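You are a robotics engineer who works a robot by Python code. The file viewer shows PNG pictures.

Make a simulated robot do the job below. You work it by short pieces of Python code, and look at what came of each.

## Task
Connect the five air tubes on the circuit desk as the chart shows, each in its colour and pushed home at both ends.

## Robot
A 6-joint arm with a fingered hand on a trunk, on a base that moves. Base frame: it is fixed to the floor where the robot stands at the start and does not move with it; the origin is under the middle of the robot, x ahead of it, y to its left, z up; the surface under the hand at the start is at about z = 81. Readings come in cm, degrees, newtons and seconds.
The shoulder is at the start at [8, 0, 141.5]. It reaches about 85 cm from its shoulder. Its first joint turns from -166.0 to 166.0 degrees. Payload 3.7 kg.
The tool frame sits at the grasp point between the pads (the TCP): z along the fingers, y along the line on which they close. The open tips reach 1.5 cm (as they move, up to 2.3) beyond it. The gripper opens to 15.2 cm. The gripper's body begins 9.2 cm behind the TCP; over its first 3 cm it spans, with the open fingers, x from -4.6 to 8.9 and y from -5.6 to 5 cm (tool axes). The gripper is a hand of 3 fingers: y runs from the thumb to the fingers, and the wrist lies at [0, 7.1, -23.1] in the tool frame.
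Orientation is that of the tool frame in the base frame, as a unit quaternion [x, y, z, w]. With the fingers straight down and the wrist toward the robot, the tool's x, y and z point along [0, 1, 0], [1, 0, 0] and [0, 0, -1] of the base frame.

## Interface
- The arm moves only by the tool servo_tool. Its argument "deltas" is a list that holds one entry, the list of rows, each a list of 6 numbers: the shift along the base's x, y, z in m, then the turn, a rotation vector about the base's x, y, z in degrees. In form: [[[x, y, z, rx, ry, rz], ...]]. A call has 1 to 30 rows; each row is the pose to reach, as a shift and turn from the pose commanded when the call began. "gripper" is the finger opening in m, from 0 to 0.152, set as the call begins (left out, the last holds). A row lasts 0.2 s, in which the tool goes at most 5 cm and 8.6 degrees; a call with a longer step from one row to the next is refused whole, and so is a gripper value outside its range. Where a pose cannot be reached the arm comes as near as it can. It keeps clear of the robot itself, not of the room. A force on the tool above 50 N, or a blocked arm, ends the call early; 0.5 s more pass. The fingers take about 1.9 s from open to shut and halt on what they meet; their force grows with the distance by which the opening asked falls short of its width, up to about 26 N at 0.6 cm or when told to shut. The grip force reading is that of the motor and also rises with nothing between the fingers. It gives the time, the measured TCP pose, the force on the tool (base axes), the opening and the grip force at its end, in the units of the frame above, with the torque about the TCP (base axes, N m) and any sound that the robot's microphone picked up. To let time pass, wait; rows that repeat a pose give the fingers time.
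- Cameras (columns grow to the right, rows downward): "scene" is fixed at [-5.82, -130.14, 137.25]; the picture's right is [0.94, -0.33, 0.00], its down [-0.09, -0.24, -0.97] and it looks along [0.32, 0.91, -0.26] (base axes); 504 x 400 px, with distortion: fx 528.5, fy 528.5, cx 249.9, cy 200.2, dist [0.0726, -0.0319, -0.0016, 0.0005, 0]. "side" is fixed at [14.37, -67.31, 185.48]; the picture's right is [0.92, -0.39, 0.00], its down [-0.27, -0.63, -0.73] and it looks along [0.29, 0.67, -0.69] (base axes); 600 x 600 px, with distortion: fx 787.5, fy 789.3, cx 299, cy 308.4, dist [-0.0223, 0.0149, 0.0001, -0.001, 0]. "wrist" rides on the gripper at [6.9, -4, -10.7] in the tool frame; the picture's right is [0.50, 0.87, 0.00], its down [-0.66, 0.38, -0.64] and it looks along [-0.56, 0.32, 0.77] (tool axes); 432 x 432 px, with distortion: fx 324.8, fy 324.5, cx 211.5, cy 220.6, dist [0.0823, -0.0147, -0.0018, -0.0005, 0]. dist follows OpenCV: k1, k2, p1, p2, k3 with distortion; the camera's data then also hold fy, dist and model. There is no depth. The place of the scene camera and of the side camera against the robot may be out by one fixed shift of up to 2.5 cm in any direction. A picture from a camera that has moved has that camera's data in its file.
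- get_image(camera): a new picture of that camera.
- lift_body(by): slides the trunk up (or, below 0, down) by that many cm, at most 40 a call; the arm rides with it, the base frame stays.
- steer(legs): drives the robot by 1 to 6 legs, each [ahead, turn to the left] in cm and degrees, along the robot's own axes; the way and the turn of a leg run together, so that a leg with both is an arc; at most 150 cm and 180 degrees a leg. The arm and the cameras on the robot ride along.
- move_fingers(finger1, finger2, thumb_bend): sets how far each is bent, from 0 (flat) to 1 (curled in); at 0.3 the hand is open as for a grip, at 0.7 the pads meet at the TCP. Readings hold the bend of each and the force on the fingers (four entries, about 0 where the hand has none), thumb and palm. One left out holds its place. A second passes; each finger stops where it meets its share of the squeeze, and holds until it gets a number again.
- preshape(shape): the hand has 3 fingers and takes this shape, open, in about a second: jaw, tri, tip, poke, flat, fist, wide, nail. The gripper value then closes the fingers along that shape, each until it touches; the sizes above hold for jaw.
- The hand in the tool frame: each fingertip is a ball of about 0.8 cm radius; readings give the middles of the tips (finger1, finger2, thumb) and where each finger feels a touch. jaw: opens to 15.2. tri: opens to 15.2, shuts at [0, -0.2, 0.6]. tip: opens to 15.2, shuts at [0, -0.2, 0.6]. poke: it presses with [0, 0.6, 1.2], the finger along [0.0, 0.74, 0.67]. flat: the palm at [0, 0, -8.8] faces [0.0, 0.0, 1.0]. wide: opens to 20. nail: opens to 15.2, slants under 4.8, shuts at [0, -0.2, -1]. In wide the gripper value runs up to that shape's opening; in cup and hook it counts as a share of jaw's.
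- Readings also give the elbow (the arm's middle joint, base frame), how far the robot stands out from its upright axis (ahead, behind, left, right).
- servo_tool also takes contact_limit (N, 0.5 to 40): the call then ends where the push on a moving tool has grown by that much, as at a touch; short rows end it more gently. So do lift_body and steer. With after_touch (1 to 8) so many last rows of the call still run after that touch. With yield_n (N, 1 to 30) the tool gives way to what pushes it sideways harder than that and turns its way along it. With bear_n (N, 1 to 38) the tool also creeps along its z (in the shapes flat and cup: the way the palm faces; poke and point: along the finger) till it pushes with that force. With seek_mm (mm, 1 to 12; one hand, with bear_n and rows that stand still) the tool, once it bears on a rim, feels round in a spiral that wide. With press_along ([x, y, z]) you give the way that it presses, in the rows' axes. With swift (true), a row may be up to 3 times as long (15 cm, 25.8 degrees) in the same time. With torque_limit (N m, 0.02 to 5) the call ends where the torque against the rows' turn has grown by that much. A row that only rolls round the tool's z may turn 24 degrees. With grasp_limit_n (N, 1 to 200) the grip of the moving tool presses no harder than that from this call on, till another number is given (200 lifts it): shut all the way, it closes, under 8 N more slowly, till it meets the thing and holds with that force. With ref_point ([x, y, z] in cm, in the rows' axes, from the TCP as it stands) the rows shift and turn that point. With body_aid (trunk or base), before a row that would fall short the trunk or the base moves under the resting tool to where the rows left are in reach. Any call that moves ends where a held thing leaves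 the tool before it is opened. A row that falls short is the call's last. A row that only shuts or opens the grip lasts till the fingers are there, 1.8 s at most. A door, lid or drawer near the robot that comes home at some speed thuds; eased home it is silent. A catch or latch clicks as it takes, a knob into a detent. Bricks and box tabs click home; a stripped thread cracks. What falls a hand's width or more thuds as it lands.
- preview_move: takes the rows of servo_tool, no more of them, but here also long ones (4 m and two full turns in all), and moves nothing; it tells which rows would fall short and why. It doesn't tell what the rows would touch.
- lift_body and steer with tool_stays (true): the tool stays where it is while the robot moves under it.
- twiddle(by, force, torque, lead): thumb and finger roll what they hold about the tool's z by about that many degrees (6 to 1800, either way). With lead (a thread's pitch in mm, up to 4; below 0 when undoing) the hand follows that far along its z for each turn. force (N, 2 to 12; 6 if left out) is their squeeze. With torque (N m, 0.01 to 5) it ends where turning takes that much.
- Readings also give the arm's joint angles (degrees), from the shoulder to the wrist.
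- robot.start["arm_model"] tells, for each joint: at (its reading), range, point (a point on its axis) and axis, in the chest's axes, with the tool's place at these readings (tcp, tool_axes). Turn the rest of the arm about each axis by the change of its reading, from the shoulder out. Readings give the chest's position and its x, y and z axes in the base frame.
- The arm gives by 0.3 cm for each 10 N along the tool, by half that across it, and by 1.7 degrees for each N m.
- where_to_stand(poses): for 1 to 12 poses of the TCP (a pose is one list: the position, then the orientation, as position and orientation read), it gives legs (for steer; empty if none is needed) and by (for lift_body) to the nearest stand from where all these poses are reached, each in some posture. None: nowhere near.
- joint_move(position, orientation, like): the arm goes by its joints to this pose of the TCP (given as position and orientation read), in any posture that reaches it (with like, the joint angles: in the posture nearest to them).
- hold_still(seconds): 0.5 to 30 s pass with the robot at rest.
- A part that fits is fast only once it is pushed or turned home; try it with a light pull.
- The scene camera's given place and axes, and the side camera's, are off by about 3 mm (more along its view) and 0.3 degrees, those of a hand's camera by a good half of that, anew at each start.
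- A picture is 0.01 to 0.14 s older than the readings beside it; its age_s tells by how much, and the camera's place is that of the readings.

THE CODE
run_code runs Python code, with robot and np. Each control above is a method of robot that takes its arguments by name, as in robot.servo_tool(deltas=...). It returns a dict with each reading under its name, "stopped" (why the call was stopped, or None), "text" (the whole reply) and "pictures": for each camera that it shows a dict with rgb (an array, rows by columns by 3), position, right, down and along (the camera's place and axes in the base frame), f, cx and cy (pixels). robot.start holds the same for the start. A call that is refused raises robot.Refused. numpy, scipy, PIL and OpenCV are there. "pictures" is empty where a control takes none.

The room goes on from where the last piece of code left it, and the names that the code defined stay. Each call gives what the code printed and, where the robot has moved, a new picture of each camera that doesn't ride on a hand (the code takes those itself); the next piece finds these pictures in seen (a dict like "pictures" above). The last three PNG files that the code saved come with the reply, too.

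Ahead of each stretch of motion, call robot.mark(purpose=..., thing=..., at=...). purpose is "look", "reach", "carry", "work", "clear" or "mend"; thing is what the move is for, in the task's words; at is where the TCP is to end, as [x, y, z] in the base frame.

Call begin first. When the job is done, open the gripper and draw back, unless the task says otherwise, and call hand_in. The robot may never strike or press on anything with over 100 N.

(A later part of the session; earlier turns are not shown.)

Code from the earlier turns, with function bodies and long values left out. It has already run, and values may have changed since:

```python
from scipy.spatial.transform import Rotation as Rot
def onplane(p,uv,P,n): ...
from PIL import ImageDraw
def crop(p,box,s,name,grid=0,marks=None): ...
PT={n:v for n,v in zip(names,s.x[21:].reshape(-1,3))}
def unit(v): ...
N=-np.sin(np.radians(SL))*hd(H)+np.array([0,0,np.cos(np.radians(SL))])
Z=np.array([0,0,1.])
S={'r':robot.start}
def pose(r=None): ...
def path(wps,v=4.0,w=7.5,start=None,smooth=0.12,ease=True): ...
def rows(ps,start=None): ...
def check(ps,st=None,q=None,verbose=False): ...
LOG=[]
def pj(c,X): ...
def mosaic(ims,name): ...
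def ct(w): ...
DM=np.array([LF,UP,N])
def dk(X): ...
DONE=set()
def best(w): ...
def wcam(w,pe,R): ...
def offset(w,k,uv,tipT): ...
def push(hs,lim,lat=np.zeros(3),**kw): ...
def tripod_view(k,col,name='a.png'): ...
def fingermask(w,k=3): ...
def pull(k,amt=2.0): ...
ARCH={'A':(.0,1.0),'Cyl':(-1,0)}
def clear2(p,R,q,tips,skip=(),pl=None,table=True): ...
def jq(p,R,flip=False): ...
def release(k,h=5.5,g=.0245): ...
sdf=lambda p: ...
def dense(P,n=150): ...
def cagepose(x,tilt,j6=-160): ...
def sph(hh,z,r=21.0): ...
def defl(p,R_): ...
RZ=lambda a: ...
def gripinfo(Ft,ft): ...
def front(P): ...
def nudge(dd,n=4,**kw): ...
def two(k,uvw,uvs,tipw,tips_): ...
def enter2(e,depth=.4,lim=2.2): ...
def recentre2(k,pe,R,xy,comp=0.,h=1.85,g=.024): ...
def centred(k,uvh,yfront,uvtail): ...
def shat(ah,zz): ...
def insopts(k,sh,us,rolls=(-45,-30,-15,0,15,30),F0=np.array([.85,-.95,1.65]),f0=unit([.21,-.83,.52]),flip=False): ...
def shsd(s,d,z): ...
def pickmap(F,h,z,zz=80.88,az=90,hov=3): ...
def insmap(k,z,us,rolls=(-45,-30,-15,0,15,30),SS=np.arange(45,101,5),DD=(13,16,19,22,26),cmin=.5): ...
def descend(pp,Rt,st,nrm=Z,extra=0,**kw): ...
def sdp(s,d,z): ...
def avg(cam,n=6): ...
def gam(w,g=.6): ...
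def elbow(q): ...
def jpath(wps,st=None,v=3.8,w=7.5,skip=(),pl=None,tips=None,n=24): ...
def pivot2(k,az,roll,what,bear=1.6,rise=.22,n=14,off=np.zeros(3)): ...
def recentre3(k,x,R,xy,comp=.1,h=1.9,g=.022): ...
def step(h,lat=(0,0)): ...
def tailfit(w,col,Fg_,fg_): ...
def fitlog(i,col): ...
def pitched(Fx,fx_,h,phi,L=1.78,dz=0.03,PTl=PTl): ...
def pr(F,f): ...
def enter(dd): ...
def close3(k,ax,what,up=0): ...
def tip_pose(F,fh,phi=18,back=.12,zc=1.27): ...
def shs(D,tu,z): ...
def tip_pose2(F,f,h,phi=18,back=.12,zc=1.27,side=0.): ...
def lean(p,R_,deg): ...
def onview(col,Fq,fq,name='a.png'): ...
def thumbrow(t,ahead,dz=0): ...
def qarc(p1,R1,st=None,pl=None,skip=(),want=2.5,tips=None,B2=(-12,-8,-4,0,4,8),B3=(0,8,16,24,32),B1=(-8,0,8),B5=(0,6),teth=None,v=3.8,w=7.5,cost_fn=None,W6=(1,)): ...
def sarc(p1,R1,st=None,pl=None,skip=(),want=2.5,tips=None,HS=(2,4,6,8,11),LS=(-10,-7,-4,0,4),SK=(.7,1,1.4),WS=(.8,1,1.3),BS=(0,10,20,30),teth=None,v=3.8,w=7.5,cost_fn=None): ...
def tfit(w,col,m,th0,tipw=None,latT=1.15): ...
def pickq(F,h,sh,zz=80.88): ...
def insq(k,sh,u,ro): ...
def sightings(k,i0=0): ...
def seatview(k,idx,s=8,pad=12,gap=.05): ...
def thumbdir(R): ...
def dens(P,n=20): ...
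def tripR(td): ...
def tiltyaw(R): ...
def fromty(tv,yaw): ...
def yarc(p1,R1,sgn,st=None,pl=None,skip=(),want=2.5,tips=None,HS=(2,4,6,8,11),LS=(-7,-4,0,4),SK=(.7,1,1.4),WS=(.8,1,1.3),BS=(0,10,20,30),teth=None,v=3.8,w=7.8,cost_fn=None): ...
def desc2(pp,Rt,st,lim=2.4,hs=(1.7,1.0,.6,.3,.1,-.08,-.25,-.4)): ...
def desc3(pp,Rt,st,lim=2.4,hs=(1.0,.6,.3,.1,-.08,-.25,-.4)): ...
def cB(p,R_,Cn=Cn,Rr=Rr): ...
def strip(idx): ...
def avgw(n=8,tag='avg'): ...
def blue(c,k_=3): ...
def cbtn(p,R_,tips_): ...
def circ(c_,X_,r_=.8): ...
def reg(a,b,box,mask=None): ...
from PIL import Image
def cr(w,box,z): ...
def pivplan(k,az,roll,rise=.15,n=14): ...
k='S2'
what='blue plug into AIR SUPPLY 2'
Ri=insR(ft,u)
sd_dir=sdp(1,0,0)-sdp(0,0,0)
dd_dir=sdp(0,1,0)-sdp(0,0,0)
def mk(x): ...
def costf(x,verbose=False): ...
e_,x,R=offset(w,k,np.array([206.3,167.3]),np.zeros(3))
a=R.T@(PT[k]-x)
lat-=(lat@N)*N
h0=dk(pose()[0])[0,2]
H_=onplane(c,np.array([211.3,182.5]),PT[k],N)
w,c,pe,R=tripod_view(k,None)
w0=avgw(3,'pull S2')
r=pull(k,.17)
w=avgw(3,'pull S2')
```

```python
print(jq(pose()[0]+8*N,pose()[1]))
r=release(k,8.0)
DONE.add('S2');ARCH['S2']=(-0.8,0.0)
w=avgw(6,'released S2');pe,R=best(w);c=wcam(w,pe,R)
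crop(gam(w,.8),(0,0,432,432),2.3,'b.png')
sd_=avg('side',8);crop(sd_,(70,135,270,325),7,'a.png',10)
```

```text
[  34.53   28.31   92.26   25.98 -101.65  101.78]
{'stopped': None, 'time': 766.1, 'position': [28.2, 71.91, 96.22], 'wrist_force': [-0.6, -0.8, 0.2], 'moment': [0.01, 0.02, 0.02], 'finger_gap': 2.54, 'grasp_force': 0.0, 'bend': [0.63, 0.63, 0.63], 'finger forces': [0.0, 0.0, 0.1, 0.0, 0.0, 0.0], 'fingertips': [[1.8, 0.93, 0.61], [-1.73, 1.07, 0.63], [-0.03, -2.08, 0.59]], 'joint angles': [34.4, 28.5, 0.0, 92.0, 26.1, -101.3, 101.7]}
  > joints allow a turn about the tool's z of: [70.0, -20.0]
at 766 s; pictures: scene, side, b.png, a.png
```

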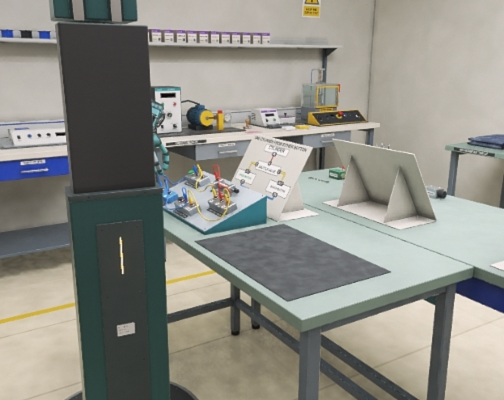

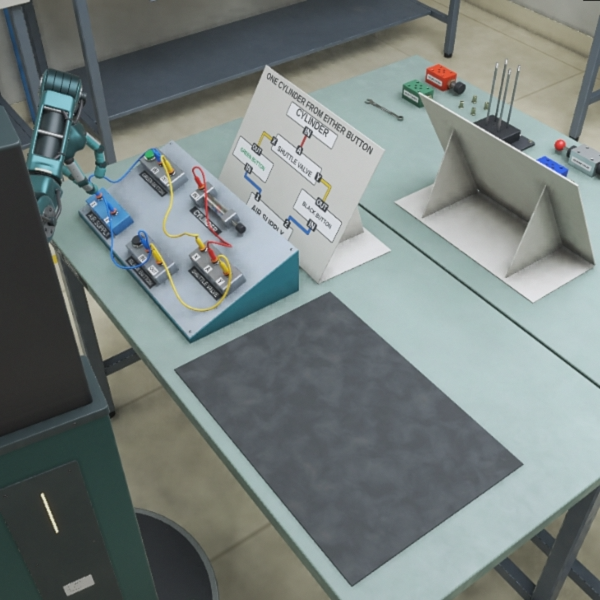

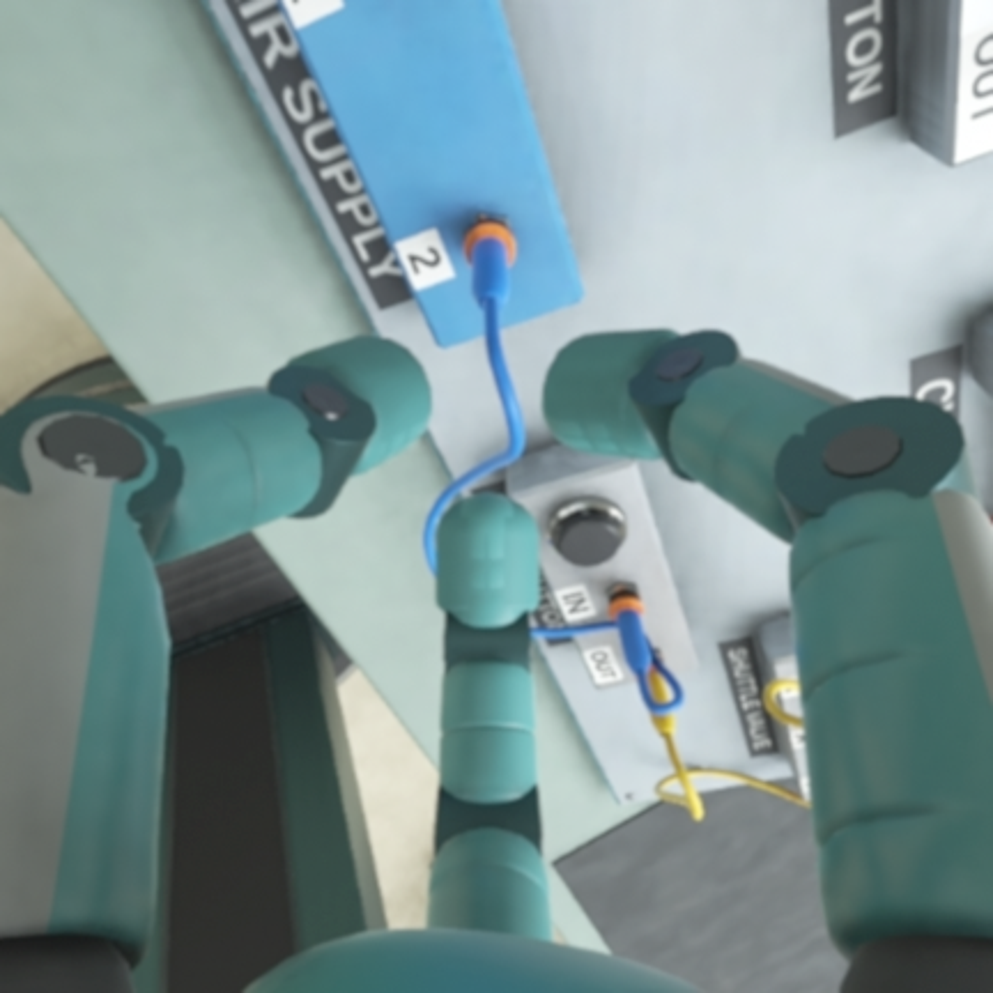

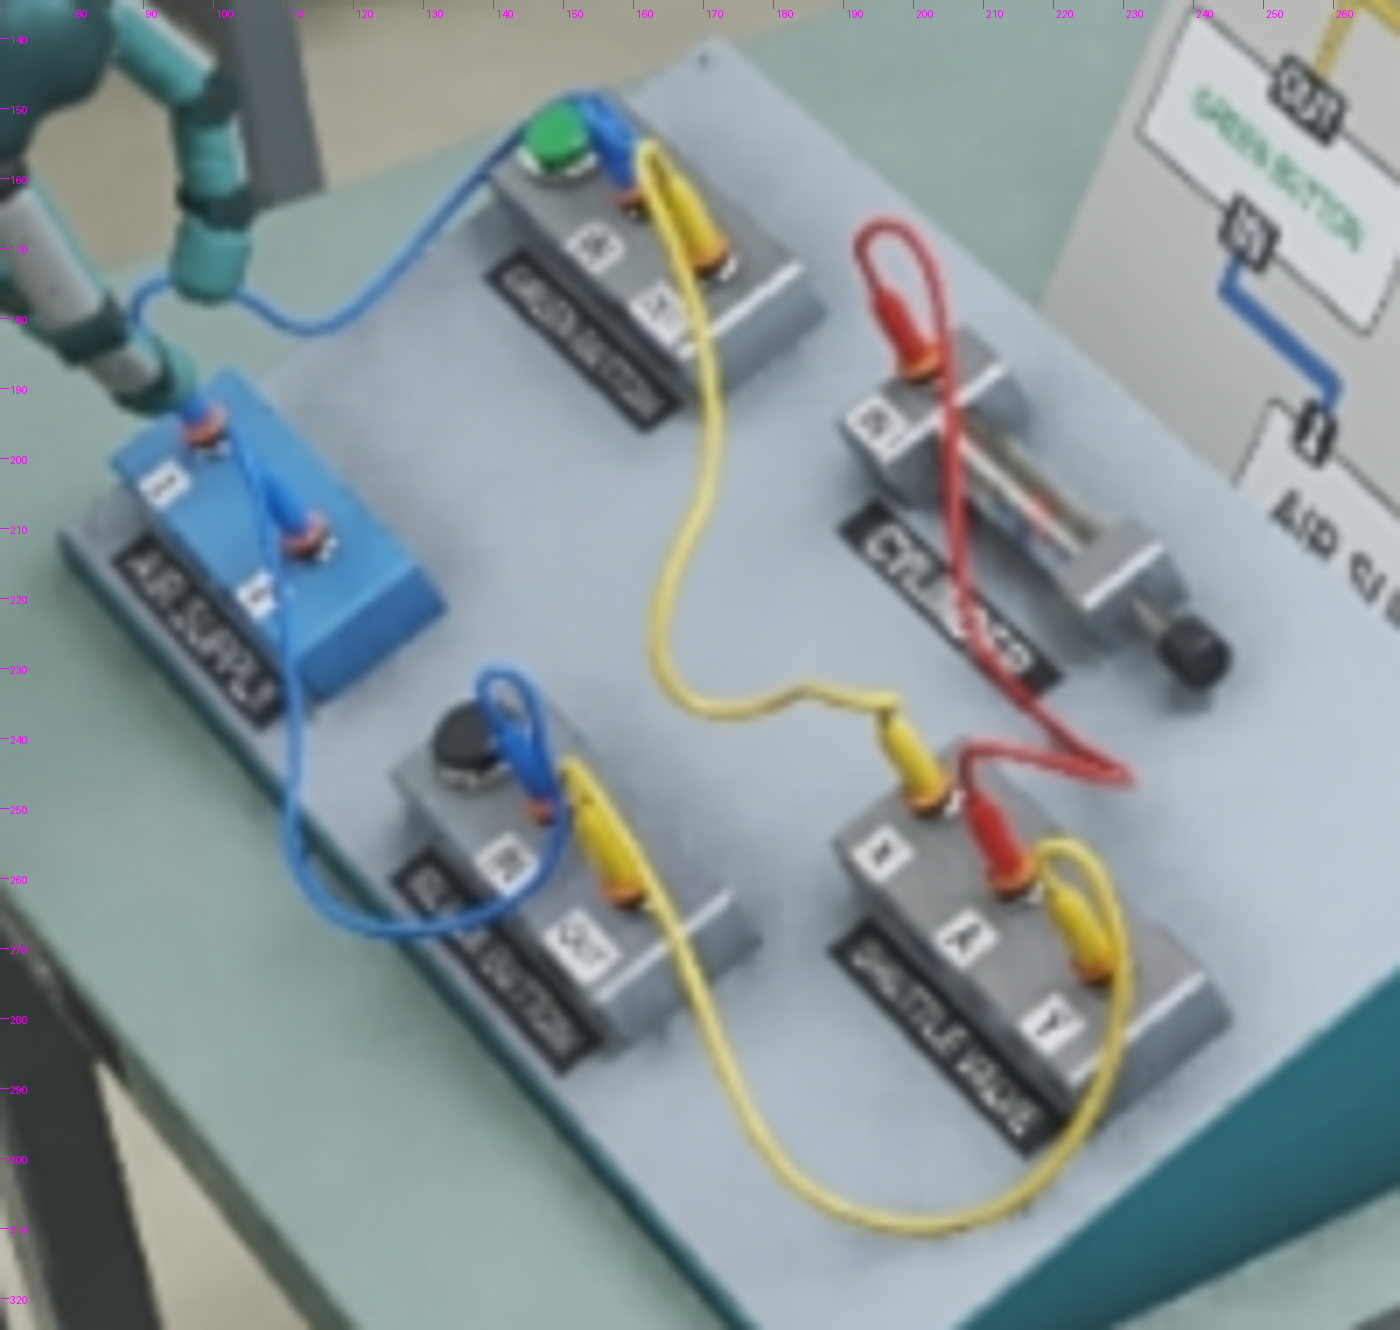

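```python
for kk in PT:
    s_=sightings(kk,340)
    print(kk,s_[-14:] if kk in('S1','Gin','Cyl') else [x[0:1]+x[2:] for x in s_[-12:]])
print([(i,l['tag']) for i,l in enumerate(LOG)][364:])
```

```text
, 103, 79, [80, 348]), (371, 103, 80, [80, 353]), (372, 103, 80, [81, 355]), (373, 103, 80, [82, 355])]
Bin [(371, 28, 75, [115, 291]), (372, 28, 76, [118, 296]), (373, 28, 76, [121, 296]), (374, 28, 60, [294, 336]), (375, 28, 60, [294, 336]), (376, 27, 60, [281, 340]), (377, 27, 60, [284, 341]), (378, 27, 62, [289, 356]), (379, 27, 62, [286, 349]), (380, 27, 62, [286, 349]), (381, 27, 61, [287, 347]), (382, 32, 48, [273, 267])]
Bout [(371, 32, 77, [105, 312]), (372, 32, 77, [108, 317]), (373, 32, 78, [110, 317]), (374, 32, 64, [305, 363]), (375, 32, 64, [305, 363]), (376, 31, 64, [294, 368]), (377, 31, 64, [296, 369]), (378, 31, 66, [301, 384]), (379, 31, 66, [298, 377]), (380, 31, 66, [298, 377]), (381, 31, 65, [299, 374]), (382, 35, 53, [284, 295])]
Cyl [(367, 'at S2', 45, 74, [365, 245]), (368, 'mid', 45, 74, [365, 245]), (369, 'at S2', 34, 76, [267, 183]), (370, 'at S2', 34, 76, [267, 183]), (371, 'at S2', 34, 77, [270, 191]), (372, 'at S2', 34, 78, [272, 195]), (373, 'at S2', 34, 79, [274, 196])]
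Ra [(370, 71, 75, [96, 304]), (371, 71, 76, [97, 310]), (372, 71, 76, [98, 312]), (373, 71, 76, [99, 312]), (374, 69, 69, [400, 397]), (375, 69, 69, [400, 397]), (376, 68, 70, [396, 400]), (377, 68, 70, [397, 401]), (379, 69, 70, [398, 403]), (380, 69, 70, [398, 403]), (381, 69, 70, [399, 402]), (382, 72, 64, [379, 355])]
Rb [(348, 60, 71, [195, 210]), (349, 60, 72, [198, 213]), (350, 60, 72, [198, 213]), (351, 60, 72, [198, 214]), (352, 60, 72, [198, 214]), (353, 59, 72, [199, 213]), (369, 73, 74, [109, 289]), (370, 73, 74, [109, 289]), (371, 73, 75, [110, 295]), (372, 73, 75, [111, 297]), (373, 73, 75, [112, 297]), (382, 73, 63, [398, 344])]
S1 [(374, 'tripod S2', 14, 10, [165, 12]), (375, 'tripod S2', 14, 10, [165, 12]), (378, 'tripod S2', 13, 13, [138, 16])]
S2 [(371, 15, 62, [180, 148]), (372, 15, 63, [185, 157]), (373, 15, 64, [190, 159]), (374, 16, 31, [228, 173]), (375, 16, 31, [228, 173]), (376, 16, 31, [206, 171]), (377, 15, 31, [209, 172]), (378, 15, 33, [214, 189]), (379, 15, 33, [211, 183]), (380, 15, 33, [211, 183]), (381, 15, 33, [213, 180]), (382, 22, 21, [215, 112])]
X [(370, 39, 78, [158, 281]), (371, 39, 79, [161, 289]), (372, 39, 79, [162, 293]), (373, 39, 80, [164, 293]), (374, 36, 67, [408, 373]), (375, 36, 67, [408, 373]), (376, 35, 67, [400, 378]), (377, 35, 67, [402, 379]), (379, 35, 69, [405, 386]), (380, 35, 69, [405, 386]), (381, 35, 68, [406, 384]), (382, 39, 57, [370, 304])]
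Y [(350, 34, 78, [239, 219]), (351, 34, 79, [239, 220]), (352, 34, 79, [239, 220]), (353, 34, 79, [241, 218]), (367, 30, 66, [175, 209]), (368, 30, 66, [175, 209]), (369, 47, 80, [140, 311]), (370, 47, 80, [140, 311]), (371, 47, 81, [142, 318]), (372, 47, 81, [144, 321]), (373, 47, 82, [145, 321]), (382, 47, 63, [376, 348])]
Y1a [(371, 60, 75, [80, 316]), (372, 60, 75, [81, 319]), (373, 60, 76, [83, 319]), (374, 59, 68, [362, 389]), (375, 59, 68, [362, 389]), (376, 58, 68, [356, 393]), (377, 58, 68, [358, 393]), (378, 58, 69, [362, 403]), (379, 58, 69, [359, 397]), (380, 58, 69, [359, 397]), (381, 58, 69, [360, 395]), (382, 62, 62, [343, 344])]
Y1b [(371, 62, 74, [95, 301]), (372, 63, 75, [97, 304]), (373, 63, 75, [98, 304]), (374, 61, 67, [385, 380]), (375, 61, 67, [385, 380]), (376, 60, 68, [380, 383]), (377, 60, 68, [382, 384]), (378, 60, 68, [386, 393]), (379, 60, 68, [382, 387]), (380, 60, 68, [382, 387]), (381, 60, 68, [384, 386]), (382, 64, 61, [364, 336])]
Y2a [(347, 75, 78, [181, 296]), (348, 75, 78, [181, 296]), (349, 75, 79, [183, 299]), (350, 75, 79, [183, 299]), (351, 75, 79, [183, 299]), (352, 75, 79, [183, 299]), (353, 75, 79, [184, 299]), (369, 88, 79, [56, 366]), (370, 88, 79, [56, 366]), (371, 88, 80, [57, 372]), (372, 88, 80, [58, 374]), (373, 88, 80, [59, 374])]
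Y2b [(347, 78, 78, [187, 285]), (348, 78, 78, [187, 285]), (349, 78, 78, [189, 288]), (350, 78, 78, [189, 288]), (351, 78, 79, [188, 288]), (352, 78, 79, [188, 288]), (353, 78, 79, [189, 288]), (369, 91, 79, [66, 356]), (370, 91, 79, [66, 356]), (371, 91, 80, [67, 362]), (372, 91, 80, [68, 364]), (373, 91, 80, [69, 364])]
d1 [(365, 19, 39, [292, 246]), (366, 19, 39, [292, 246]), (367, 22, 43, [104, 47]), (368, 22, 43, [104, 47]), (369, 49, 75, [19, 355]), (370, 49, 75, [19, 355]), (371, 49, 76, [20, 364]), (372, 49, 77, [22, 368]), (373, 49, 77, [24, 368]), (374, 50, 69, [282, 403]), (375, 50, 69, [282, 403]), (382, 52, 61, [270, 351])]
d2 [(349, 45, 76, [271, 141]), (350, 45, 76, [271, 141]), (351, 45, 76, [271, 142]), (352, 45, 76, [271, 142]), (353, 45, 76, [272, 140]), (367, 45, 68, [148, 221]), (368, 45, 68, [148, 221]), (369, 58, 78, [187, 259]), (370, 58, 78, [187, 259]), (371, 58, 78, [188, 265]), (372, 58, 79, [189, 268]), (373, 58, 79, [190, 268])]
d3 []
d4 [(360, 38, 48, [103, 376]), (364, 38, 49, [98, 385]), (365, 38, 49, [98, 385]), (366, 38, 49, [98, 385]), (367, 46, 55, [149, 144]), (368, 46, 55, [149, 144]), (369, 59, 68, [139, 226]), (370, 59, 68, [139, 226]), (371, 59, 69, [140, 231]), (372, 59, 69, [141, 234]), (373, 59, 69, [142, 234]), (382, 59, 54, [413, 264])]
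d5 [(370, 49, 74, [10, 351]), (371, 49, 75, [12, 359]), (372, 49, 76, [14, 364]), (373, 49, 76, [16, 364]), (374, 50, 68, [278, 395]), (375, 50, 68, [278, 395]), (376, 50, 68, [270, 399]), (377, 50, 68, [272, 400]), (379, 50, 69, [272, 404]), (380, 50, 69, [272, 404]), (381, 50, 69, [273, 402]), (382, 53, 60, [266, 345])]
m1 [(356, 39, 65, [317, 374]), (357, 39, 66, [322, 384]), (358, 40, 66, [319, 377]), (359, 42, 60, [309, 334]), (360, 17, 32, [329, 119]), (361, 15, 35, [346, 138]), (362, 15, 35, [345, 137]), (363, 15, 35, [345, 138]), (364, 16, 31, [320, 114]), (365, 16, 31, [320, 114]), (366, 16, 31, [320, 114]), (382, 57, 65, [240, 377])]
m2 [(353, 53, 66, [210, 122]), (360, 41, 49, [38, 387]), (364, 41, 50, [31, 397]), (365, 41, 50, [31, 397]), (366, 41, 50, [31, 397]), (367, 51, 58, [121, 154]), (368, 51, 58, [121, 154]), (369, 65, 69, [149, 225]), (370, 65, 69, [149, 225]), (371, 65, 70, [150, 230]), (372, 65, 70, [151, 233]), (373, 65, 70, [152, 233])]
m3 [(347, 97, 76, [206, 242]), (348, 97, 76, [206, 242]), (349, 97, 77, [208, 245]), (350, 97, 77, [208, 245]), (351, 97, 77, [208, 245]), (352, 97, 77, [208, 245]), (353, 97, 77, [208, 244]), (369, 110, 77, [104, 318]), (370, 110, 77, [104, 318]), (371, 110, 78, [104, 322]), (372, 110, 78, [105, 324]), (373, 111, 78, [105, 324])]
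m4 [(342, 78, 80, [152, 288]), (343, 92, 82, [154, 303]), (344, 92, 82, [154, 303]), (345, 92, 83, [193, 323]), (346, 92, 83, [193, 323]), (347, 91, 83, [163, 369]), (348, 91, 83, [163, 369]), (349, 91, 84, [164, 373]), (350, 91, 84, [164, 373]), (351, 91, 84, [164, 373]), (352, 91, 84, [164, 373]), (353, 91, 84, [165, 372])]
sc1 [(365, 20, 42, [297, 269]), (366, 20, 42, [297, 269]), (367, 22, 44, [127, 66]), (368, 22, 44, [127, 66]), (369, 48, 75, [28, 350]), (370, 48, 75, [28, 350]), (371, 48, 76, [30, 358]), (372, 48, 77, [32, 363]), (373, 48, 77, [34, 363]), (374, 49, 68, [287, 401]), (375, 49, 68, [287, 401]), (382, 51, 61, [274, 347])]
sc2 [(349, 44, 76, [270, 142]), (350, 44, 76, [270, 142]), (351, 44, 76, [270, 143]), (352, 44, 76, [270, 143]), (353, 44, 76, [272, 141]), (367, 43, 68, [155, 221]), (368, 43, 68, [155, 221]), (369, 56, 78, [185, 260]), (370, 56, 78, [185, 260]), (371, 56, 78, [187, 266]), (372, 56, 79, [188, 269]), (373, 56, 79, [189, 269])]
Gin [(369, 'at S2', 27, 72, [365, 48]), (370, 'at S2', 27, 72, [365, 48]), (371, 'at S2', 27, 74, [369, 61]), (372, 'at S2', 27, 75, [372, 67]), (373, 'at S2', 27, 75, [374, 69])]
Gout [(369, 28, 73, [320, 106]), (370, 28, 73, [320, 106]), (371, 28, 75, [324, 117]), (372, 28, 76, [326, 123]), (373, 28, 76, [328, 124])]
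[(364, 'lifted'), (365, 'swung'), (366, 'swung'), (367, 'at S2'), (368, 'mid'), (369, 'at S2'), (370, 'at S2'), (371, 'at S2'), (372, 'at S2'), (373, 'at S2'), (374, 'tripod S2'), (375, 'tripod S2'), (376, 'tripod S2'), (377, 'tripod S2'), (378, 'tripod S2'), (379, 'tripod S2'), (380, 'pull S2'), (381, 'pull S2'), (382, 'released S2')]
at 766 s; pictures: none, as the robot has not moved
```

```python
def seatraw(kk,i,pad=2.6,size=380):
    l=LOG[i];pe_,R_=best(l);c_=wcam(l,pe_,R_);d=np.linalg.norm(PT[kk]-c_['position']);u_=pj(c_,PT[kk]+.9*N)[0];hw=int(pad*325/d*1.1)
    im=crop(gam(c_,.85),(int(u_[0])-hw,int(u_[1])-hw,int(u_[0])+hw,int(u_[1])+hw),size/(2*hw),None);ImageDraw.Draw(im).text((4,4),'%s %d'%(kk,i),fill=(255,0,255));return im.resize((size,size))
items=[('Gin',370),('Gin',371),('Gin',372),('Gin',373),('Gout',373),('Bin',371),('Bout',371),('X',371),('A',371),('Y',367),('Bin',382),('S2',382),('S1',375),('S1',378),('Cyl',367)]
o=Image.new('RGB',(380*5,380*3))
for j,(kk,i) in enumerate(items): o.paste(seatraw(kk,i),((j%5)*380,(j//5)*380))
o.save('a.png')
print(sightings('S1',150));print(sightings('Gin',150));print(sightings('Cyl',150))
```

```text
[(180, 'strip end', 23, 64, [188, 86]), (181, 'at S1', 16, 61, [173, 133]), (182, 'at S1', 15, 64, [185, 147]), (183, 'at S1', 15, 66, [192, 153]), (184, 'deeper', 15, 66, [192, 153]), (185, 'tripod S1', 16, 32, [224, 174]), (186, 'tripod S1', 16, 32, [238, 177]), (187, 'tripod S1', 16, 32, [216, 175]), (188, 'tripod S1', 15, 30, [194, 164]), (189, 'tripod S1', 16, 32, [218, 176]), (190, 'tripod S1', 15, 32, [214, 175]), (191, 'tripod S1', 15, 32, [213, 176]), (192, 'fallen', 18, 26, [213, 143]), (193, 'after steer', 18, 26, [211, 139]), (203, 'at S1', 16, 55, [159, 128]), (204, 'at S1', 16, 60, [177, 155]), (205, 'at S1',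 15, 62, [185, 160]), (206, 'at S1', 15, 62, [183, 162]), (207, 'at S1', 15, 63, [185, 164]), (208, 'at S1', 15, 63, [187, 162]), (209, 'at S1', 15, 63, [189, 163]), (210, 'tripod S1', 16, 31, [221, 174]), (211, 'tripod S1', 16, 32, [216, 177]), (212, 'tripod S1', 16, 31, [212, 174]), (213, 'tripod S1', 15, 33, [217, 186]), (214, 'S1 done', 20, 24, [216, 131]), (215, 'after steer', 20, 24, [217, 129]), (374, 'tripod S2', 14, 10, [165, 12]), (375, 'tripod S2', 14, 10, [165, 12]), (378, 'tripod S2', 13, 13, [138, 16])]
[(157, 'at Gout', 11, 70, [221, 23]), (158, 'at Gout', 12, 76, [248, 57]), (159, 'at Gout', 12, 78, [258, 66]), (160, 'at Gout', 12, 79, [262, 70]), (161, 'tripod Gout', 14, 16, [192, 71]), (162, 'tripod Gout', 14, 16, [172, 70]), (163, 'tripod Gout', 14, 17, [171, 72]), (164, 'tripod Gout', 13, 17, [174, 81]), (165, 'Gout done', 19, 12, [182, 41]), (180, 'strip end', 37, 74, [267, 104]), (181, 'at S1', 29, 75, [292, 142]), (182, 'at S1', 29, 77, [299, 149]), (183, 'at S1', 29, 77, [301, 153]), (184, 'deeper', 29, 77, [302, 153]), (202, 'laid', 37, 60, [99, 331]), (203, 'at S1', 28, 71, [319, 96]), (204, 'at S1', 28, 74, [329, 112]), (205, 'at S1', 28, 75, [336, 114]), (206, 'at S1', 28, 75, [335, 116]), (207, 'at S1', 28, 75, [335, 117]), (208, 'at S1', 28, 75, [337, 116]), (209, 'at S1', 28, 75, [338, 116]), (224, 'at Gin', 15, 63, [166, 124]), (225, 'swung', 15, 63, [166, 124]), (226, 'at Gin', 15, 67, [178, 147]), (227, 'at Gin', 15, 70, [188, 156]), (228, 'at Gin', 15, 70, [191, 158]), (229, 'at Gin', 15, 71, [193, 163]), (230, 'tripod Gin', 16, 32, [224, 176]), (231, 'tripod Gin', 16, 30, [216, 170]), (232, 'tripod Gin', 16, 30, [215, 167]), (233, 'tripod Gin', 15, 31, [213, 176]), (234, 'tripod Gin', 16, 31, [215, 172]), (235, 'after Gin', 20, 23, [213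, 125]), (369, 'at S2', 27, 72, [365, 48]), (370, 'at S2', 27, 72, [365, 48]), (371, 'at S2', 27, 74, [369, 61]), (372, 'at S2', 27, 75, [372, 67]), (373, 'at S2', 27, 75, [374, 69])]
[(157, 'at Gout', 23, 80, [129, 190]), (158, 'at Gout', 24, 83, [145, 199]), (159, 'at Gout', 24, 84, [149, 204]), (160, 'at Gout', 24, 84, [151, 205]), (161, 'tripod Gout', 22, 52, [306, 282]), (162, 'tripod Gout', 22, 52, [294, 283]), (163, 'tripod Gout', 22, 52, [294, 286]), (164, 'tripod Gout', 21, 54, [300, 298]), (165, 'Gout done', 25, 43, [282, 231]), (180, 'strip end', 46, 77, [206, 179]), (181, 'at S1', 39, 79, [222, 224]), (182, 'at S1', 39, 80, [226, 229]), (183, 'at S1', 39, 80, [229, 232]), (184, 'deeper', 39, 81, [229, 232]), (203, 'at S1', 39, 76, [268, 193]), (204, 'at S1', 39, 78, [275, 204]), (205, 'at S1', 39, 79, [279, 206]), (206, 'at S1', 39, 79, [278, 207]), (207, 'at S1', 39, 79, [278, 208]), (208, 'at S1', 39, 79, [280, 207]), (209, 'at S1', 39, 79, [280, 207]), (224, 'at Gin', 29, 76, [184, 205]), (225, 'swung', 29, 76, [184, 205]), (226, 'at Gin', 29, 78, [190, 217]), (227, 'at Gin', 29, 79, [195, 221]), (228, 'at Gin', 29, 80, [196, 222]), (229, 'at Gin', 29, 80, [197, 224]), (230, 'tripod Gin', 25, 57, [373, 302]), (231, 'tripod Gin', 25, 57, [368, 300]), (232, 'tripod Gin', 25, 56, [367, 298]), (233, 'tripod Gin', 25, 57, [368, 307]), (234, 'tripod Gin', 25, 57, [369, 302]), (235, 'after Gin', 28, 48, [342, 246]), (367, 'at S2', 45, 74, [365, 245]), (368, 'mid', 45, 74, [365, 245]), (369, 'at S2', 34, 76, [267, 183]), (370, 'at S2', 34, 76, [267, 183]), (371, 'at S2', 34, 77, [270, 191]), (372, 'at S2', 34, 78, [272, 195]), (373, 'at S2', 34, 79, [274, 196])]
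at 766 s; pictures: a.png
```

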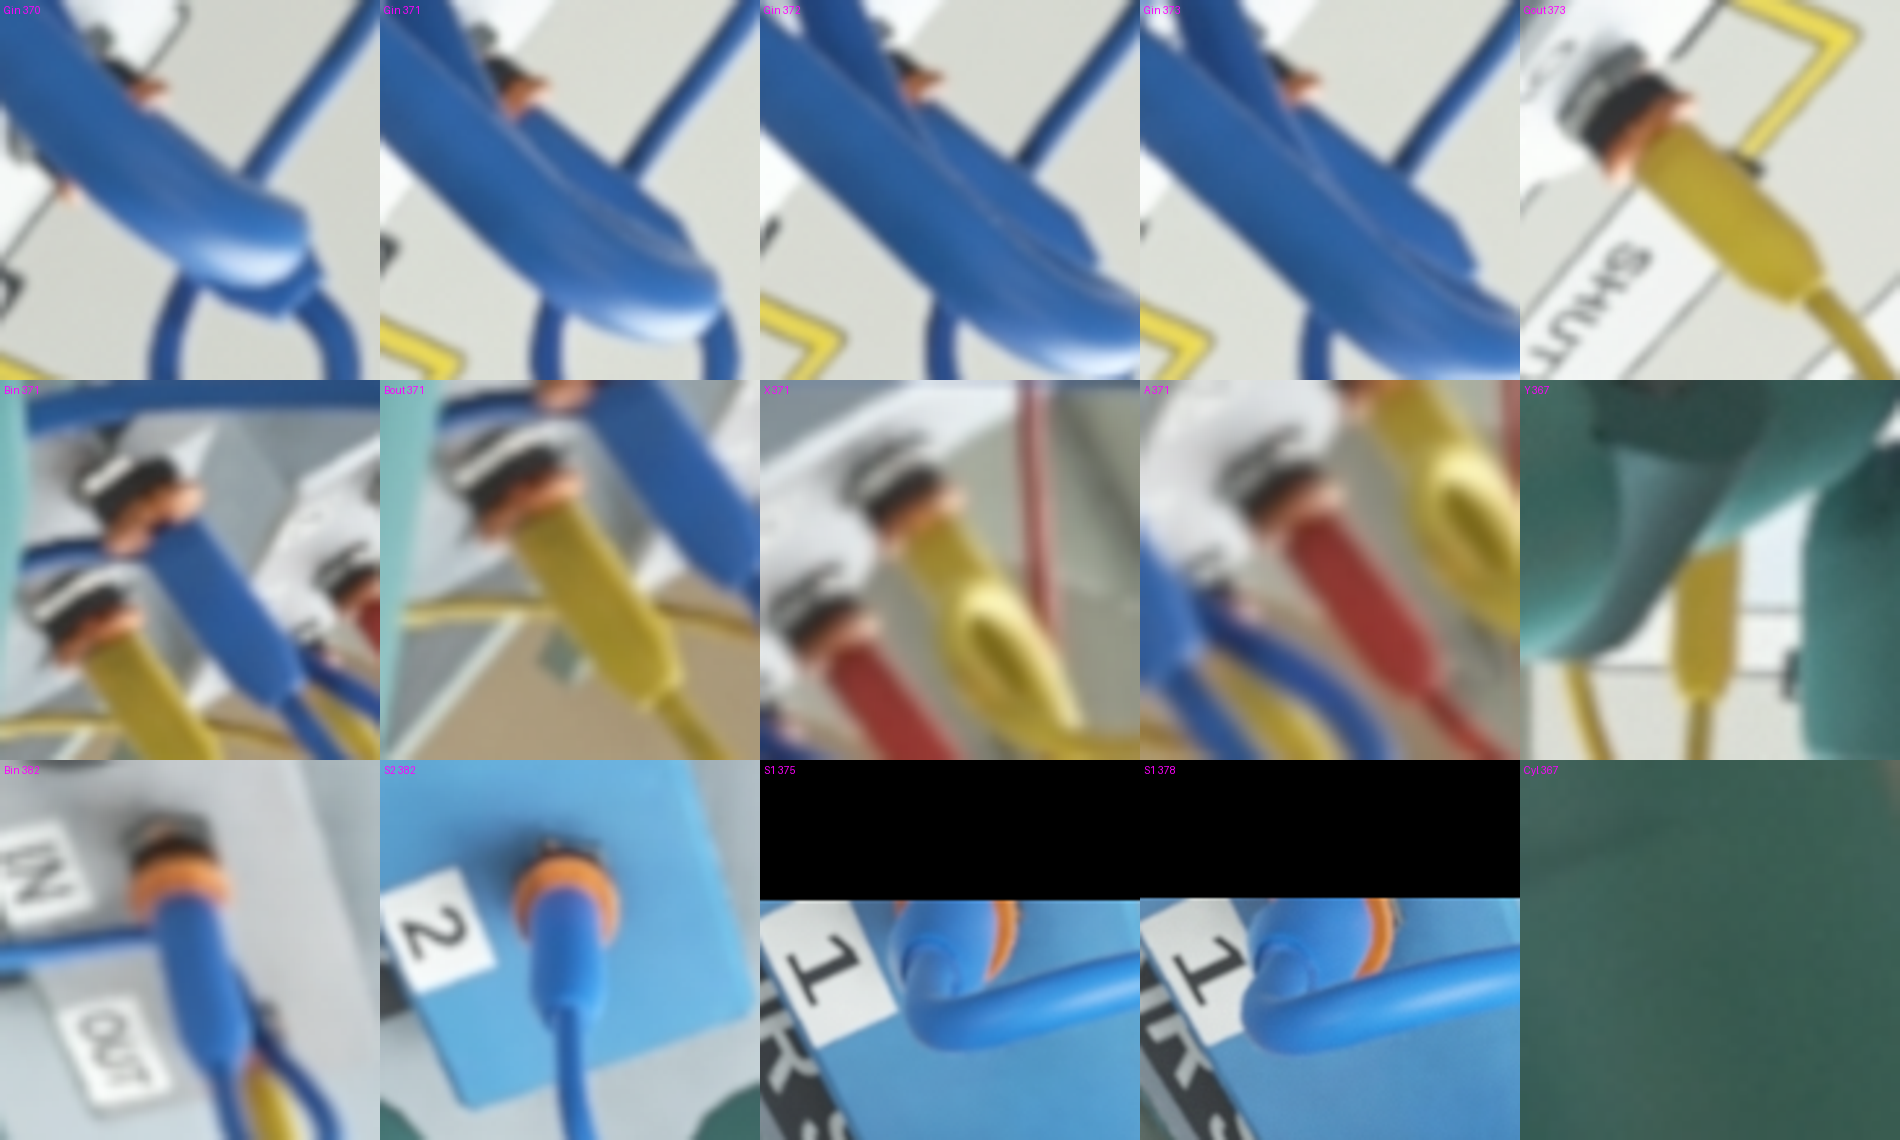

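```python
ims=[]
for i in (370,371,373):
    l=LOG[i];pe_,R_=best(l)
    uv={370:(172.6,129.0),371:(178.9,145.0),373:(190.0,157.3)}[i]
    e_,x_,R_=offset(l,'S2',np.array(uv),np.zeros(3));c_=wcam(l,x_,R_)
    M=[PT['S1']+(g+2.8)*N for g in (0,.2,.4)]
    print(pj(c_,M).round(1).tolist())
    ims.append(crop(gam(c_,.85),(265,0,345,70),6,None,10,marks=pj(c_,M)))
l=LOG[375];e_,x_,R_=offset(l,'S2',np.array([227,166.8]),np.zeros(3));c_=wcam(l,x_,R_);M=[PT['S1']+g*N for g in (0,2.8,3.2)]
ims.append(crop(gam(c_,.85),(125,0,205,70),6,None,10,marks=pj(c_,M)))
mosaic(ims,'a.png')
items=[('Y',347),('Y',350),('Y',353),('Cyl',160),('Cyl',229),('Cyl',226),('Cyl',235),('Cyl',373),('Cyl',350),('Y',371)]
o=Image.new('RGB',(380*5,380*2))
for j,(kk,i) in enumerate(items): o.paste(seatraw(kk,i),((j%5)*380,(j//5)*380))
o.save('b.png')
```

```text
tip-port [-0.13 -0.95  4.1 ] (readings only [-0.11 -0.97  4.05] )
[[309.4, 0.2], [314.4, 4.7], [319.3, 9.1]]
tip-port [ 0.09 -0.84  3.34] (readings only [ 0.16 -0.85  3.25] )
[[320.5, 25.6], [325.5, 30.1], [330.6, 34.6]]
tip-port [ 0.33 -1.14  2.7 ] (readings only [ 0.38 -1.11  2.67] )
[[335.7, 48.3], [340.7, 52.8], [345.8, 57.3]]
tip-port [ 0.43 -0.62  3.22] (readings only [ 0.67 -0.58  3.08] )
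at 766 s; pictures: a.png, b.png
```

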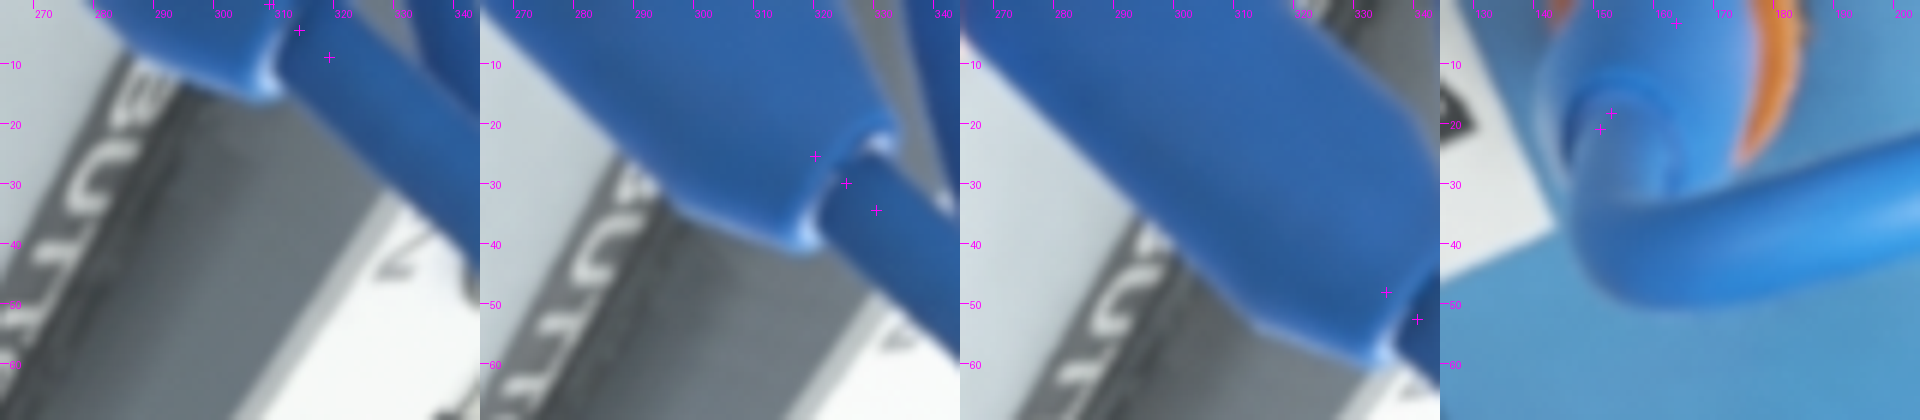

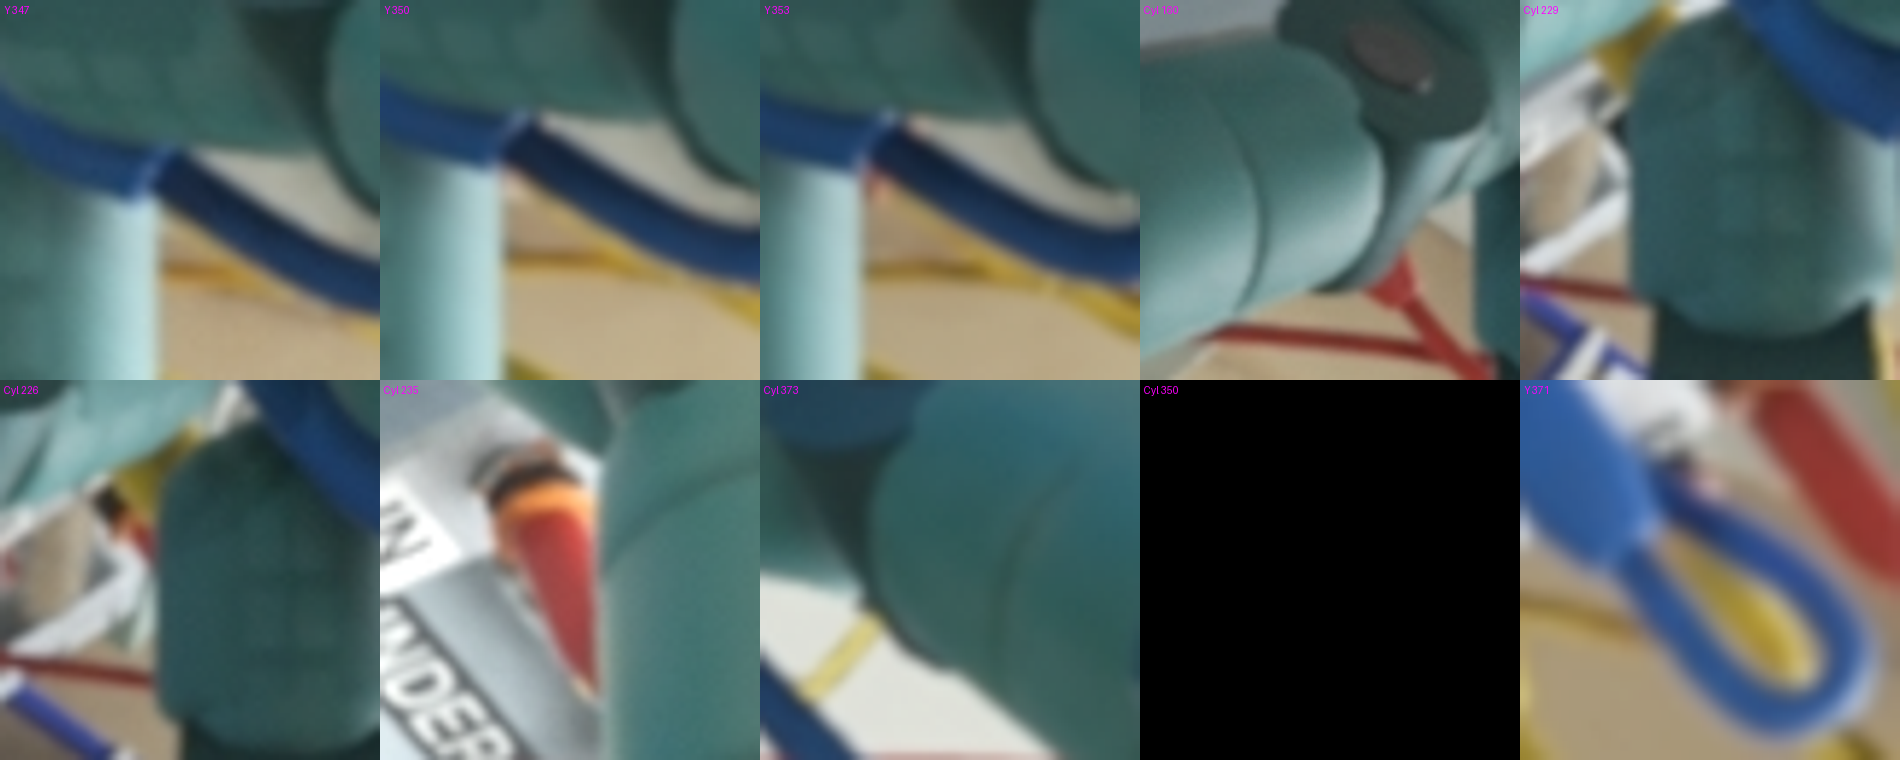

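```python
l=LOG[-1];st=best(l);cw=ct(l);fm=fingermask(l,8);print(fm.shape,fm.dtype,fm[250,210],fm[50,210])
tipsO=S['r']['fingertips']
def viewq(p,R_,kk):
    X=np.array([R_.T@(PT[kk]+h*N-p) for h in (0,.5,2.8)]);d=X[0]-cw['position']
    if unit(d)@cw['along']<.7: return None
    u_=pj(cw,X)
    if (u_<12).any() or (u_>420).any(): return None
    ui=u_.astype(int);v=fm[ui[:,1],ui[:,0]]
    if (v==fm[250,210]).any(): return None
    return np.degrees(np.arccos(-unit(R_@d)@N)),np.linalg.norm(d),u_[0].round()
rng=np.random.default_rng(0);C=[]
for it in range(40000):
    p=st[0]+dd_dir*rng.uniform(3,18)+sd_dir*rng.uniform(-10,8)+Z*rng.uniform(-5,4)
    rv=-sd_dir*np.radians(rng.uniform(15,70))+dd_dir*np.radians(rng.uniform(-30,30))+Z*np.radians(rng.uniform(-30,50));R_=Rot.from_rotvec(rv).as_matrix()@st[1]
    a1=viewq(p,R_,'S1')
    if a1 is None or a1[0]<68: continue
    a2=viewq(p,R_,'S2')
    if a2 is None or a2[0]<68: continue
    q=jq(p,R_)
    if np.isnan(q).any() or q[4]<-110 or q[2]<25: continue
    cl=clear2(p,R_,q,tipsO)[0]
    if cl<8: continue
    ac=viewq(p,R_,'Cyl');ay=viewq(p,R_,'Y');ag=viewq(p,R_,'Gin')
    C.append((np.linalg.norm(p-st[0])/3.5+np.degrees(np.linalg.norm(rv))/7.5-1.5*(ac is not None)-1.0*(ay is not None)-1.0*(ag is not None),p,R_,q,cl,a1,a2,ac,ay,ag,rv))
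C.sort(key=lambda x:x[0]);print(len(C))
for cc in C[:6]: print(round(cc[0],1),cc[1]-st[0],np.degrees(cc[10]),cc[3].round(),round(cc[4],1),cc[5:10])
```

```text
(432, 432) uint8 0 1
0
at 766 s; pictures: none, as the robot has not moved
```

```python
print(np.degrees(np.arccos(st[1][:,2]@-Z)),st[1][:,2]@sd_dir,st[1][:,2]@dd_dir,tiltyaw(st[1]),tiltyaw(Ri))
C=[];cnt=np.zeros(5,int)
for it in range(60000):
    p=st[0]+dd_dir*rng.uniform(3,20)+sd_dir*rng.uniform(-14,8)+Z*rng.uniform(-8,3)
    tv=sd_dir*np.radians(rng.uniform(-95,-45))+dd_dir*np.radians(rng.uniform(-35,35));R_=fromty(tv,rng.uniform(-60,70))
    a1=viewq(p,R_,'S1')
    if a1 is None or a1[0]<66: continue
    cnt[0]+=1
    a2=viewq(p,R_,'S2')
    if a2 is None or a2[0]<66: continue
    cnt[1]+=1
    q=jq(p,R_)
    if np.isnan(q).any() or q[4]<-110 or q[2]<25: continue
    cnt[2]+=1
    cl=clear2(p,R_,q,tipsO)[0]
    if cl<6: continue
    rv=Rot.from_matrix(R_@st[1].T).as_rotvec()
    ac=viewq(p,R_,'Cyl');ay=viewq(p,R_,'Y');ag=viewq(p,R_,'Gin')
    C.append((np.linalg.norm(p-st[0])/3.5+np.degrees(np.linalg.norm(rv))/7.5-1.5*(ac is not None)-1.0*(ay is not None)-1.0*(ag is not None),p,R_,q,cl,a1,a2,ac,ay,ag,rv))
C.sort(key=lambda x:x[0]);print(len(C),cnt)
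for cc in C[:6]: print(round(cc[0],1),cc[1]-st[0],np.degrees(np.linalg.norm(cc[10])).round(),cc[3].round(),round(cc[4],1),cc[5:10])
```

```text
19.79548195690257 0.001784862033332236 -0.3386590228766038 (array([ 0.08, -0.34,  0.  ]), np.float64(-37.56438847471546)) (array([ 0.02, -1.16,  0.  ]), np.float64(-0.42020268655423876))
509 [2722 1583  704    0    0]
10.7 [-10.66   1.06  -6.01] 80.0 [ -6.  22.  63. -39. -90.  86.] 6.1 ((np.float64(68.39968198412396), np.float64(25.401979543796845), array([237.,  39.])), (np.float64(69.90772935878661), np.float64(27.14583665330276), array([181., 121.])), (np.float64(78.4921254524421), np.float64(46.32343701473159), array([201., 174.])), (np.float64(80.2452512494466), np.float64(54.760779577518306), array([ 85., 288.])), (np.float64(76.65069608948885), np.float64(40.10199229606053), array([267.,  89.])))
11.3 [-15.48   1.02  -6.86] 74.0 [-12.  12.  76. -40. -76.  96.] 7.7 ((np.float64(66.2549644812661), np.float64(30.933710401346353), array([218.,  86.])), (np.float64(67.4248894860148), np.float64(32.3793956493213), array([194., 160.])), (np.float64(76.0369618038369), np.float64(51.16713187944683), array([226., 206.])), (np.float64(77.71337743472797), np.float64(58.18996753302642), array([155., 341.])), (np.float64(74.1999669791023), np.float64(45.408287318765176), array([258., 118.])))
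11.4 [-12.97  -1.45  -7.33] 80.0 [-13.  11.  65. -57. -69. 115.] 6.1 ((np.float64(69.9269322468036), np.float64(28.047630732303713), array([186.,  15.])), (np.float64(70.81899184755987), np.float64(29.221185427346985), array([174., 114.])), (np.float64(78.61575148771819), np.float64(48.2141212213312), array([210., 162.])), (np.float64(80.02834787369824), np.float64(55.1707580044802), array([165., 312.])), (np.float64(77.10536030948012), np.float64(42.724112767625584), array([229.,  53.])))
11.6 [-17.63   1.5   -7.4 ] 72.0 [-14.  15.  74. -36. -79.  96.] 8.8 ((np.float64(66.47376736685483), np.float64(32.977409258249715), array([237.,  99.])), (np.float64(67.65030889709703), np.float64(34.54972364021007), array([211., 166.])), (np.float64(75.83826670039828), np.float64(53.35562361791841), array([238., 211.])), (np.float64(77.45348008231527), np.float64(60.260473672131624), array([164., 335.])), (np.float64(74.01771283179967), np.float64(47.47351194644657), array([274., 128.])))
11.6 [-16.62   3.32  -7.55] 74.0 [-13.  21.  60. -43. -74. 104.] 7.5 ((np.float64(68.49212706659146), np.float64(31.560981809067027), array([217., 100.])), (np.float64(69.9519295822404), np.float64(33.678989168804584), array([195., 168.])), (np.float64(77.47096051285129), np.float64(52.83438782977058), array([226., 201.])), (np.float64(79.1126817638655), np.float64(60.87595287609655), array([159., 327.])), (np.float64(75.62697975324309), np.float64(46.24262962403906), array([257., 118.])))
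11.8 [-19.29   2.67  -6.15] 63.0 [-12.  46.  25. -28. -85. 116.] 10.7 ((np.float64(66.01430045278464), np.float64(32.478254319249906), array([296.,  14.])), (np.float64(68.06014154880964), np.float64(35.267099885896954), array([252.,  86.])), (np.float64(76.05566007555758), np.float64(54.33296398855462), array([284., 125.])), None, (np.float64(73.76246178038777), np.float64(46.88680994612656), array([348.,  38.])))
at 766 s; pictures: none, as the robot has not moved
```

```python
C=[]
for it in range(50000):
    p=st[0]+dd_dir*rng.uniform(6,20)+sd_dir*rng.uniform(-10,8)+Z*rng.uniform(-4,4)
    tv=sd_dir*np.radians(rng.uniform(-75,-30))+dd_dir*np.radians(rng.uniform(-35,35));R_=fromty(tv,rng.uniform(-60,20))
    a1=viewq(p,R_,'S1')
    if a1 is None or a1[0]<56: continue
    a2=viewq(p,R_,'S2')
    if a2 is None or a2[0]<55: continue
    q=jq(p,R_)
    if np.isnan(q).any() or q[4]<-110 or q[2]<30: continue
    cl=clear2(p,R_,q,tipsO)[0]
    if cl<9.5: continue
    rv=Rot.from_matrix(R_@st[1].T).as_rotvec()
    ac=viewq(p,R_,'Cyl');ay=viewq(p,R_,'Y');ag=viewq(p,R_,'Gin')
    C.append((np.linalg.norm(p-st[0])/3.5+np.degrees(np.linalg.norm(rv))/7.5-1.5*(ac is not None)-1.5*(ay is not None)-.5*(ag is not None),p,R_,q,cl,a1,a2,ac,ay,ag,rv))
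C.sort(key=lambda x:x[0]);print(len(C))
for cc in C[:6]: print(round(cc[0],1),cc[1]-st[0],np.degrees(np.linalg.norm(cc[10])).round(),cc[3].round(),round(cc[4],1),[None if a is None else (int(a[0]),int(a[1]),a[2].tolist()) for a in cc[5:10]])
```

```text
95
10.2 [-13.17   2.95  -3.19] 62.0 [  -2.   38.   56.  -19. -104.   90.] 10.1 [(56, 27, [287.0, 38.0]), (59, 30, [232.0, 110.0]), None, (75, 59, [158.0, 246.0]), (68, 41, [351.0, 92.0])]
10.5 [-13.78   5.02  -1.31] 74.0 [  -6.   38.   52.  -29. -102.   85.] 11.8 [(57, 29, [206.0, 42.0]), (60, 31, [159.0, 107.0]), (72, 50, [202.0, 163.0]), (75, 60, [87.0, 247.0]), (68, 42, [264.0, 92.0])]
10.7 [-14.75   4.1   -1.97] 62.0 [ -6.  37.  55. -27. -98.  99.] 11.5 [(56, 29, [233.0, 23.0]), (59, 32, [197.0, 100.0]), None, (74, 61, [157.0, 243.0]), (67, 42, [307.0, 59.0])]
10.9 [-12.04   1.71  -2.25] 70.0 [ -6.  22.  76. -34. -95.  87.] 10.3 [(56, 27, [198.0, 19.0]), (59, 29, [162.0, 108.0]), (71, 47, [214.0, 165.0]), None, (68, 41, [263.0, 71.0])]
10.9 [-13.94   4.84  -3.64] 64.0 [ -5.  41.  43. -26. -93.  99.] 9.6 [(60, 28, [246.0, 48.0]), (63, 31, [204.0, 117.0]), None, (76, 61, [150.0, 248.0]), (70, 42, [313.0, 79.0])]
11.0 [-16.12   4.11  -3.08] 61.0 [ -8.  30.  65. -27. -94.  97.] 11.0 [(57, 31, [235.0, 61.0]), (60, 33, [205.0, 130.0]), None, (74, 61, [168.0, 275.0]), (68, 44, [301.0, 89.0])]
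at 766 s; pictures: none, as the robot has not moved
```

```python
_,pE,RE=C[1][:3]
rv=Rot.from_matrix(RE@st[1].T).as_rotvec()
W=[(st[0]+(pE-st[0])*t+Z*1.5*np.sin(np.pi*t),Rot.from_rotvec(rv*t**1.1).as_matrix()@st[1]) for t in np.linspace(0,1,11)[1:]]
ps=path(W,v=3.2,w=7.2,start=st);wv,Q=check(ps)
tipsW=[[4.3,2.5,.8],[-4.3,2.5,.8],[0,-5,.8]]
print([(round(float(a),1),b) for a,b in [clear2(p,R_,q,tipsW) for (p,R_),q in zip(ps,Q[1:])]])
print(pE,sdf(pE),sdf(pE+RE@[0,7.1,-23.1]),(pE+RE@[0,7.1,-23.1])[2])
print(robot.preview_move(deltas=[rows(ps,st)])['text'])
```

```text
rows 13 worst 0.0 maxstep 6.0 min [  -6.   28.   52.  -29. -108.   85.] max [  34.   38.   92.   26. -101.  102.] end [  -6.   38.   52.  -29. -102.   85.]
[(3.1, 'archS2'), (3.7, 'archS2'), (4.5, 'archS2'), (5.1, 'archS1'), (5.6, 'archS1'), (6.1, 'archS1'), (6.7, 'archS1'), (7.5, 'archS1'), (8.4, 'archS1'), (9.5, 'archS1'), (9.8, 'table'), (9.6, 'table'), (9.5, 'table')]
[14.35 76.98 94.85] (np.float64(112.35954808492315), np.float64(2.929793933100534)) (np.float64(116.94492053642497), np.float64(21.487950433457787)) 109.63518502119925
every row is in reach
fingertips at the last pose, as now bent (base frame): [[15.0, 79.0, 95.3], [15.5, 75.5, 96.1], [14.2, 76.5, 92.9]]
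at 766 s; pictures: scene, side
```

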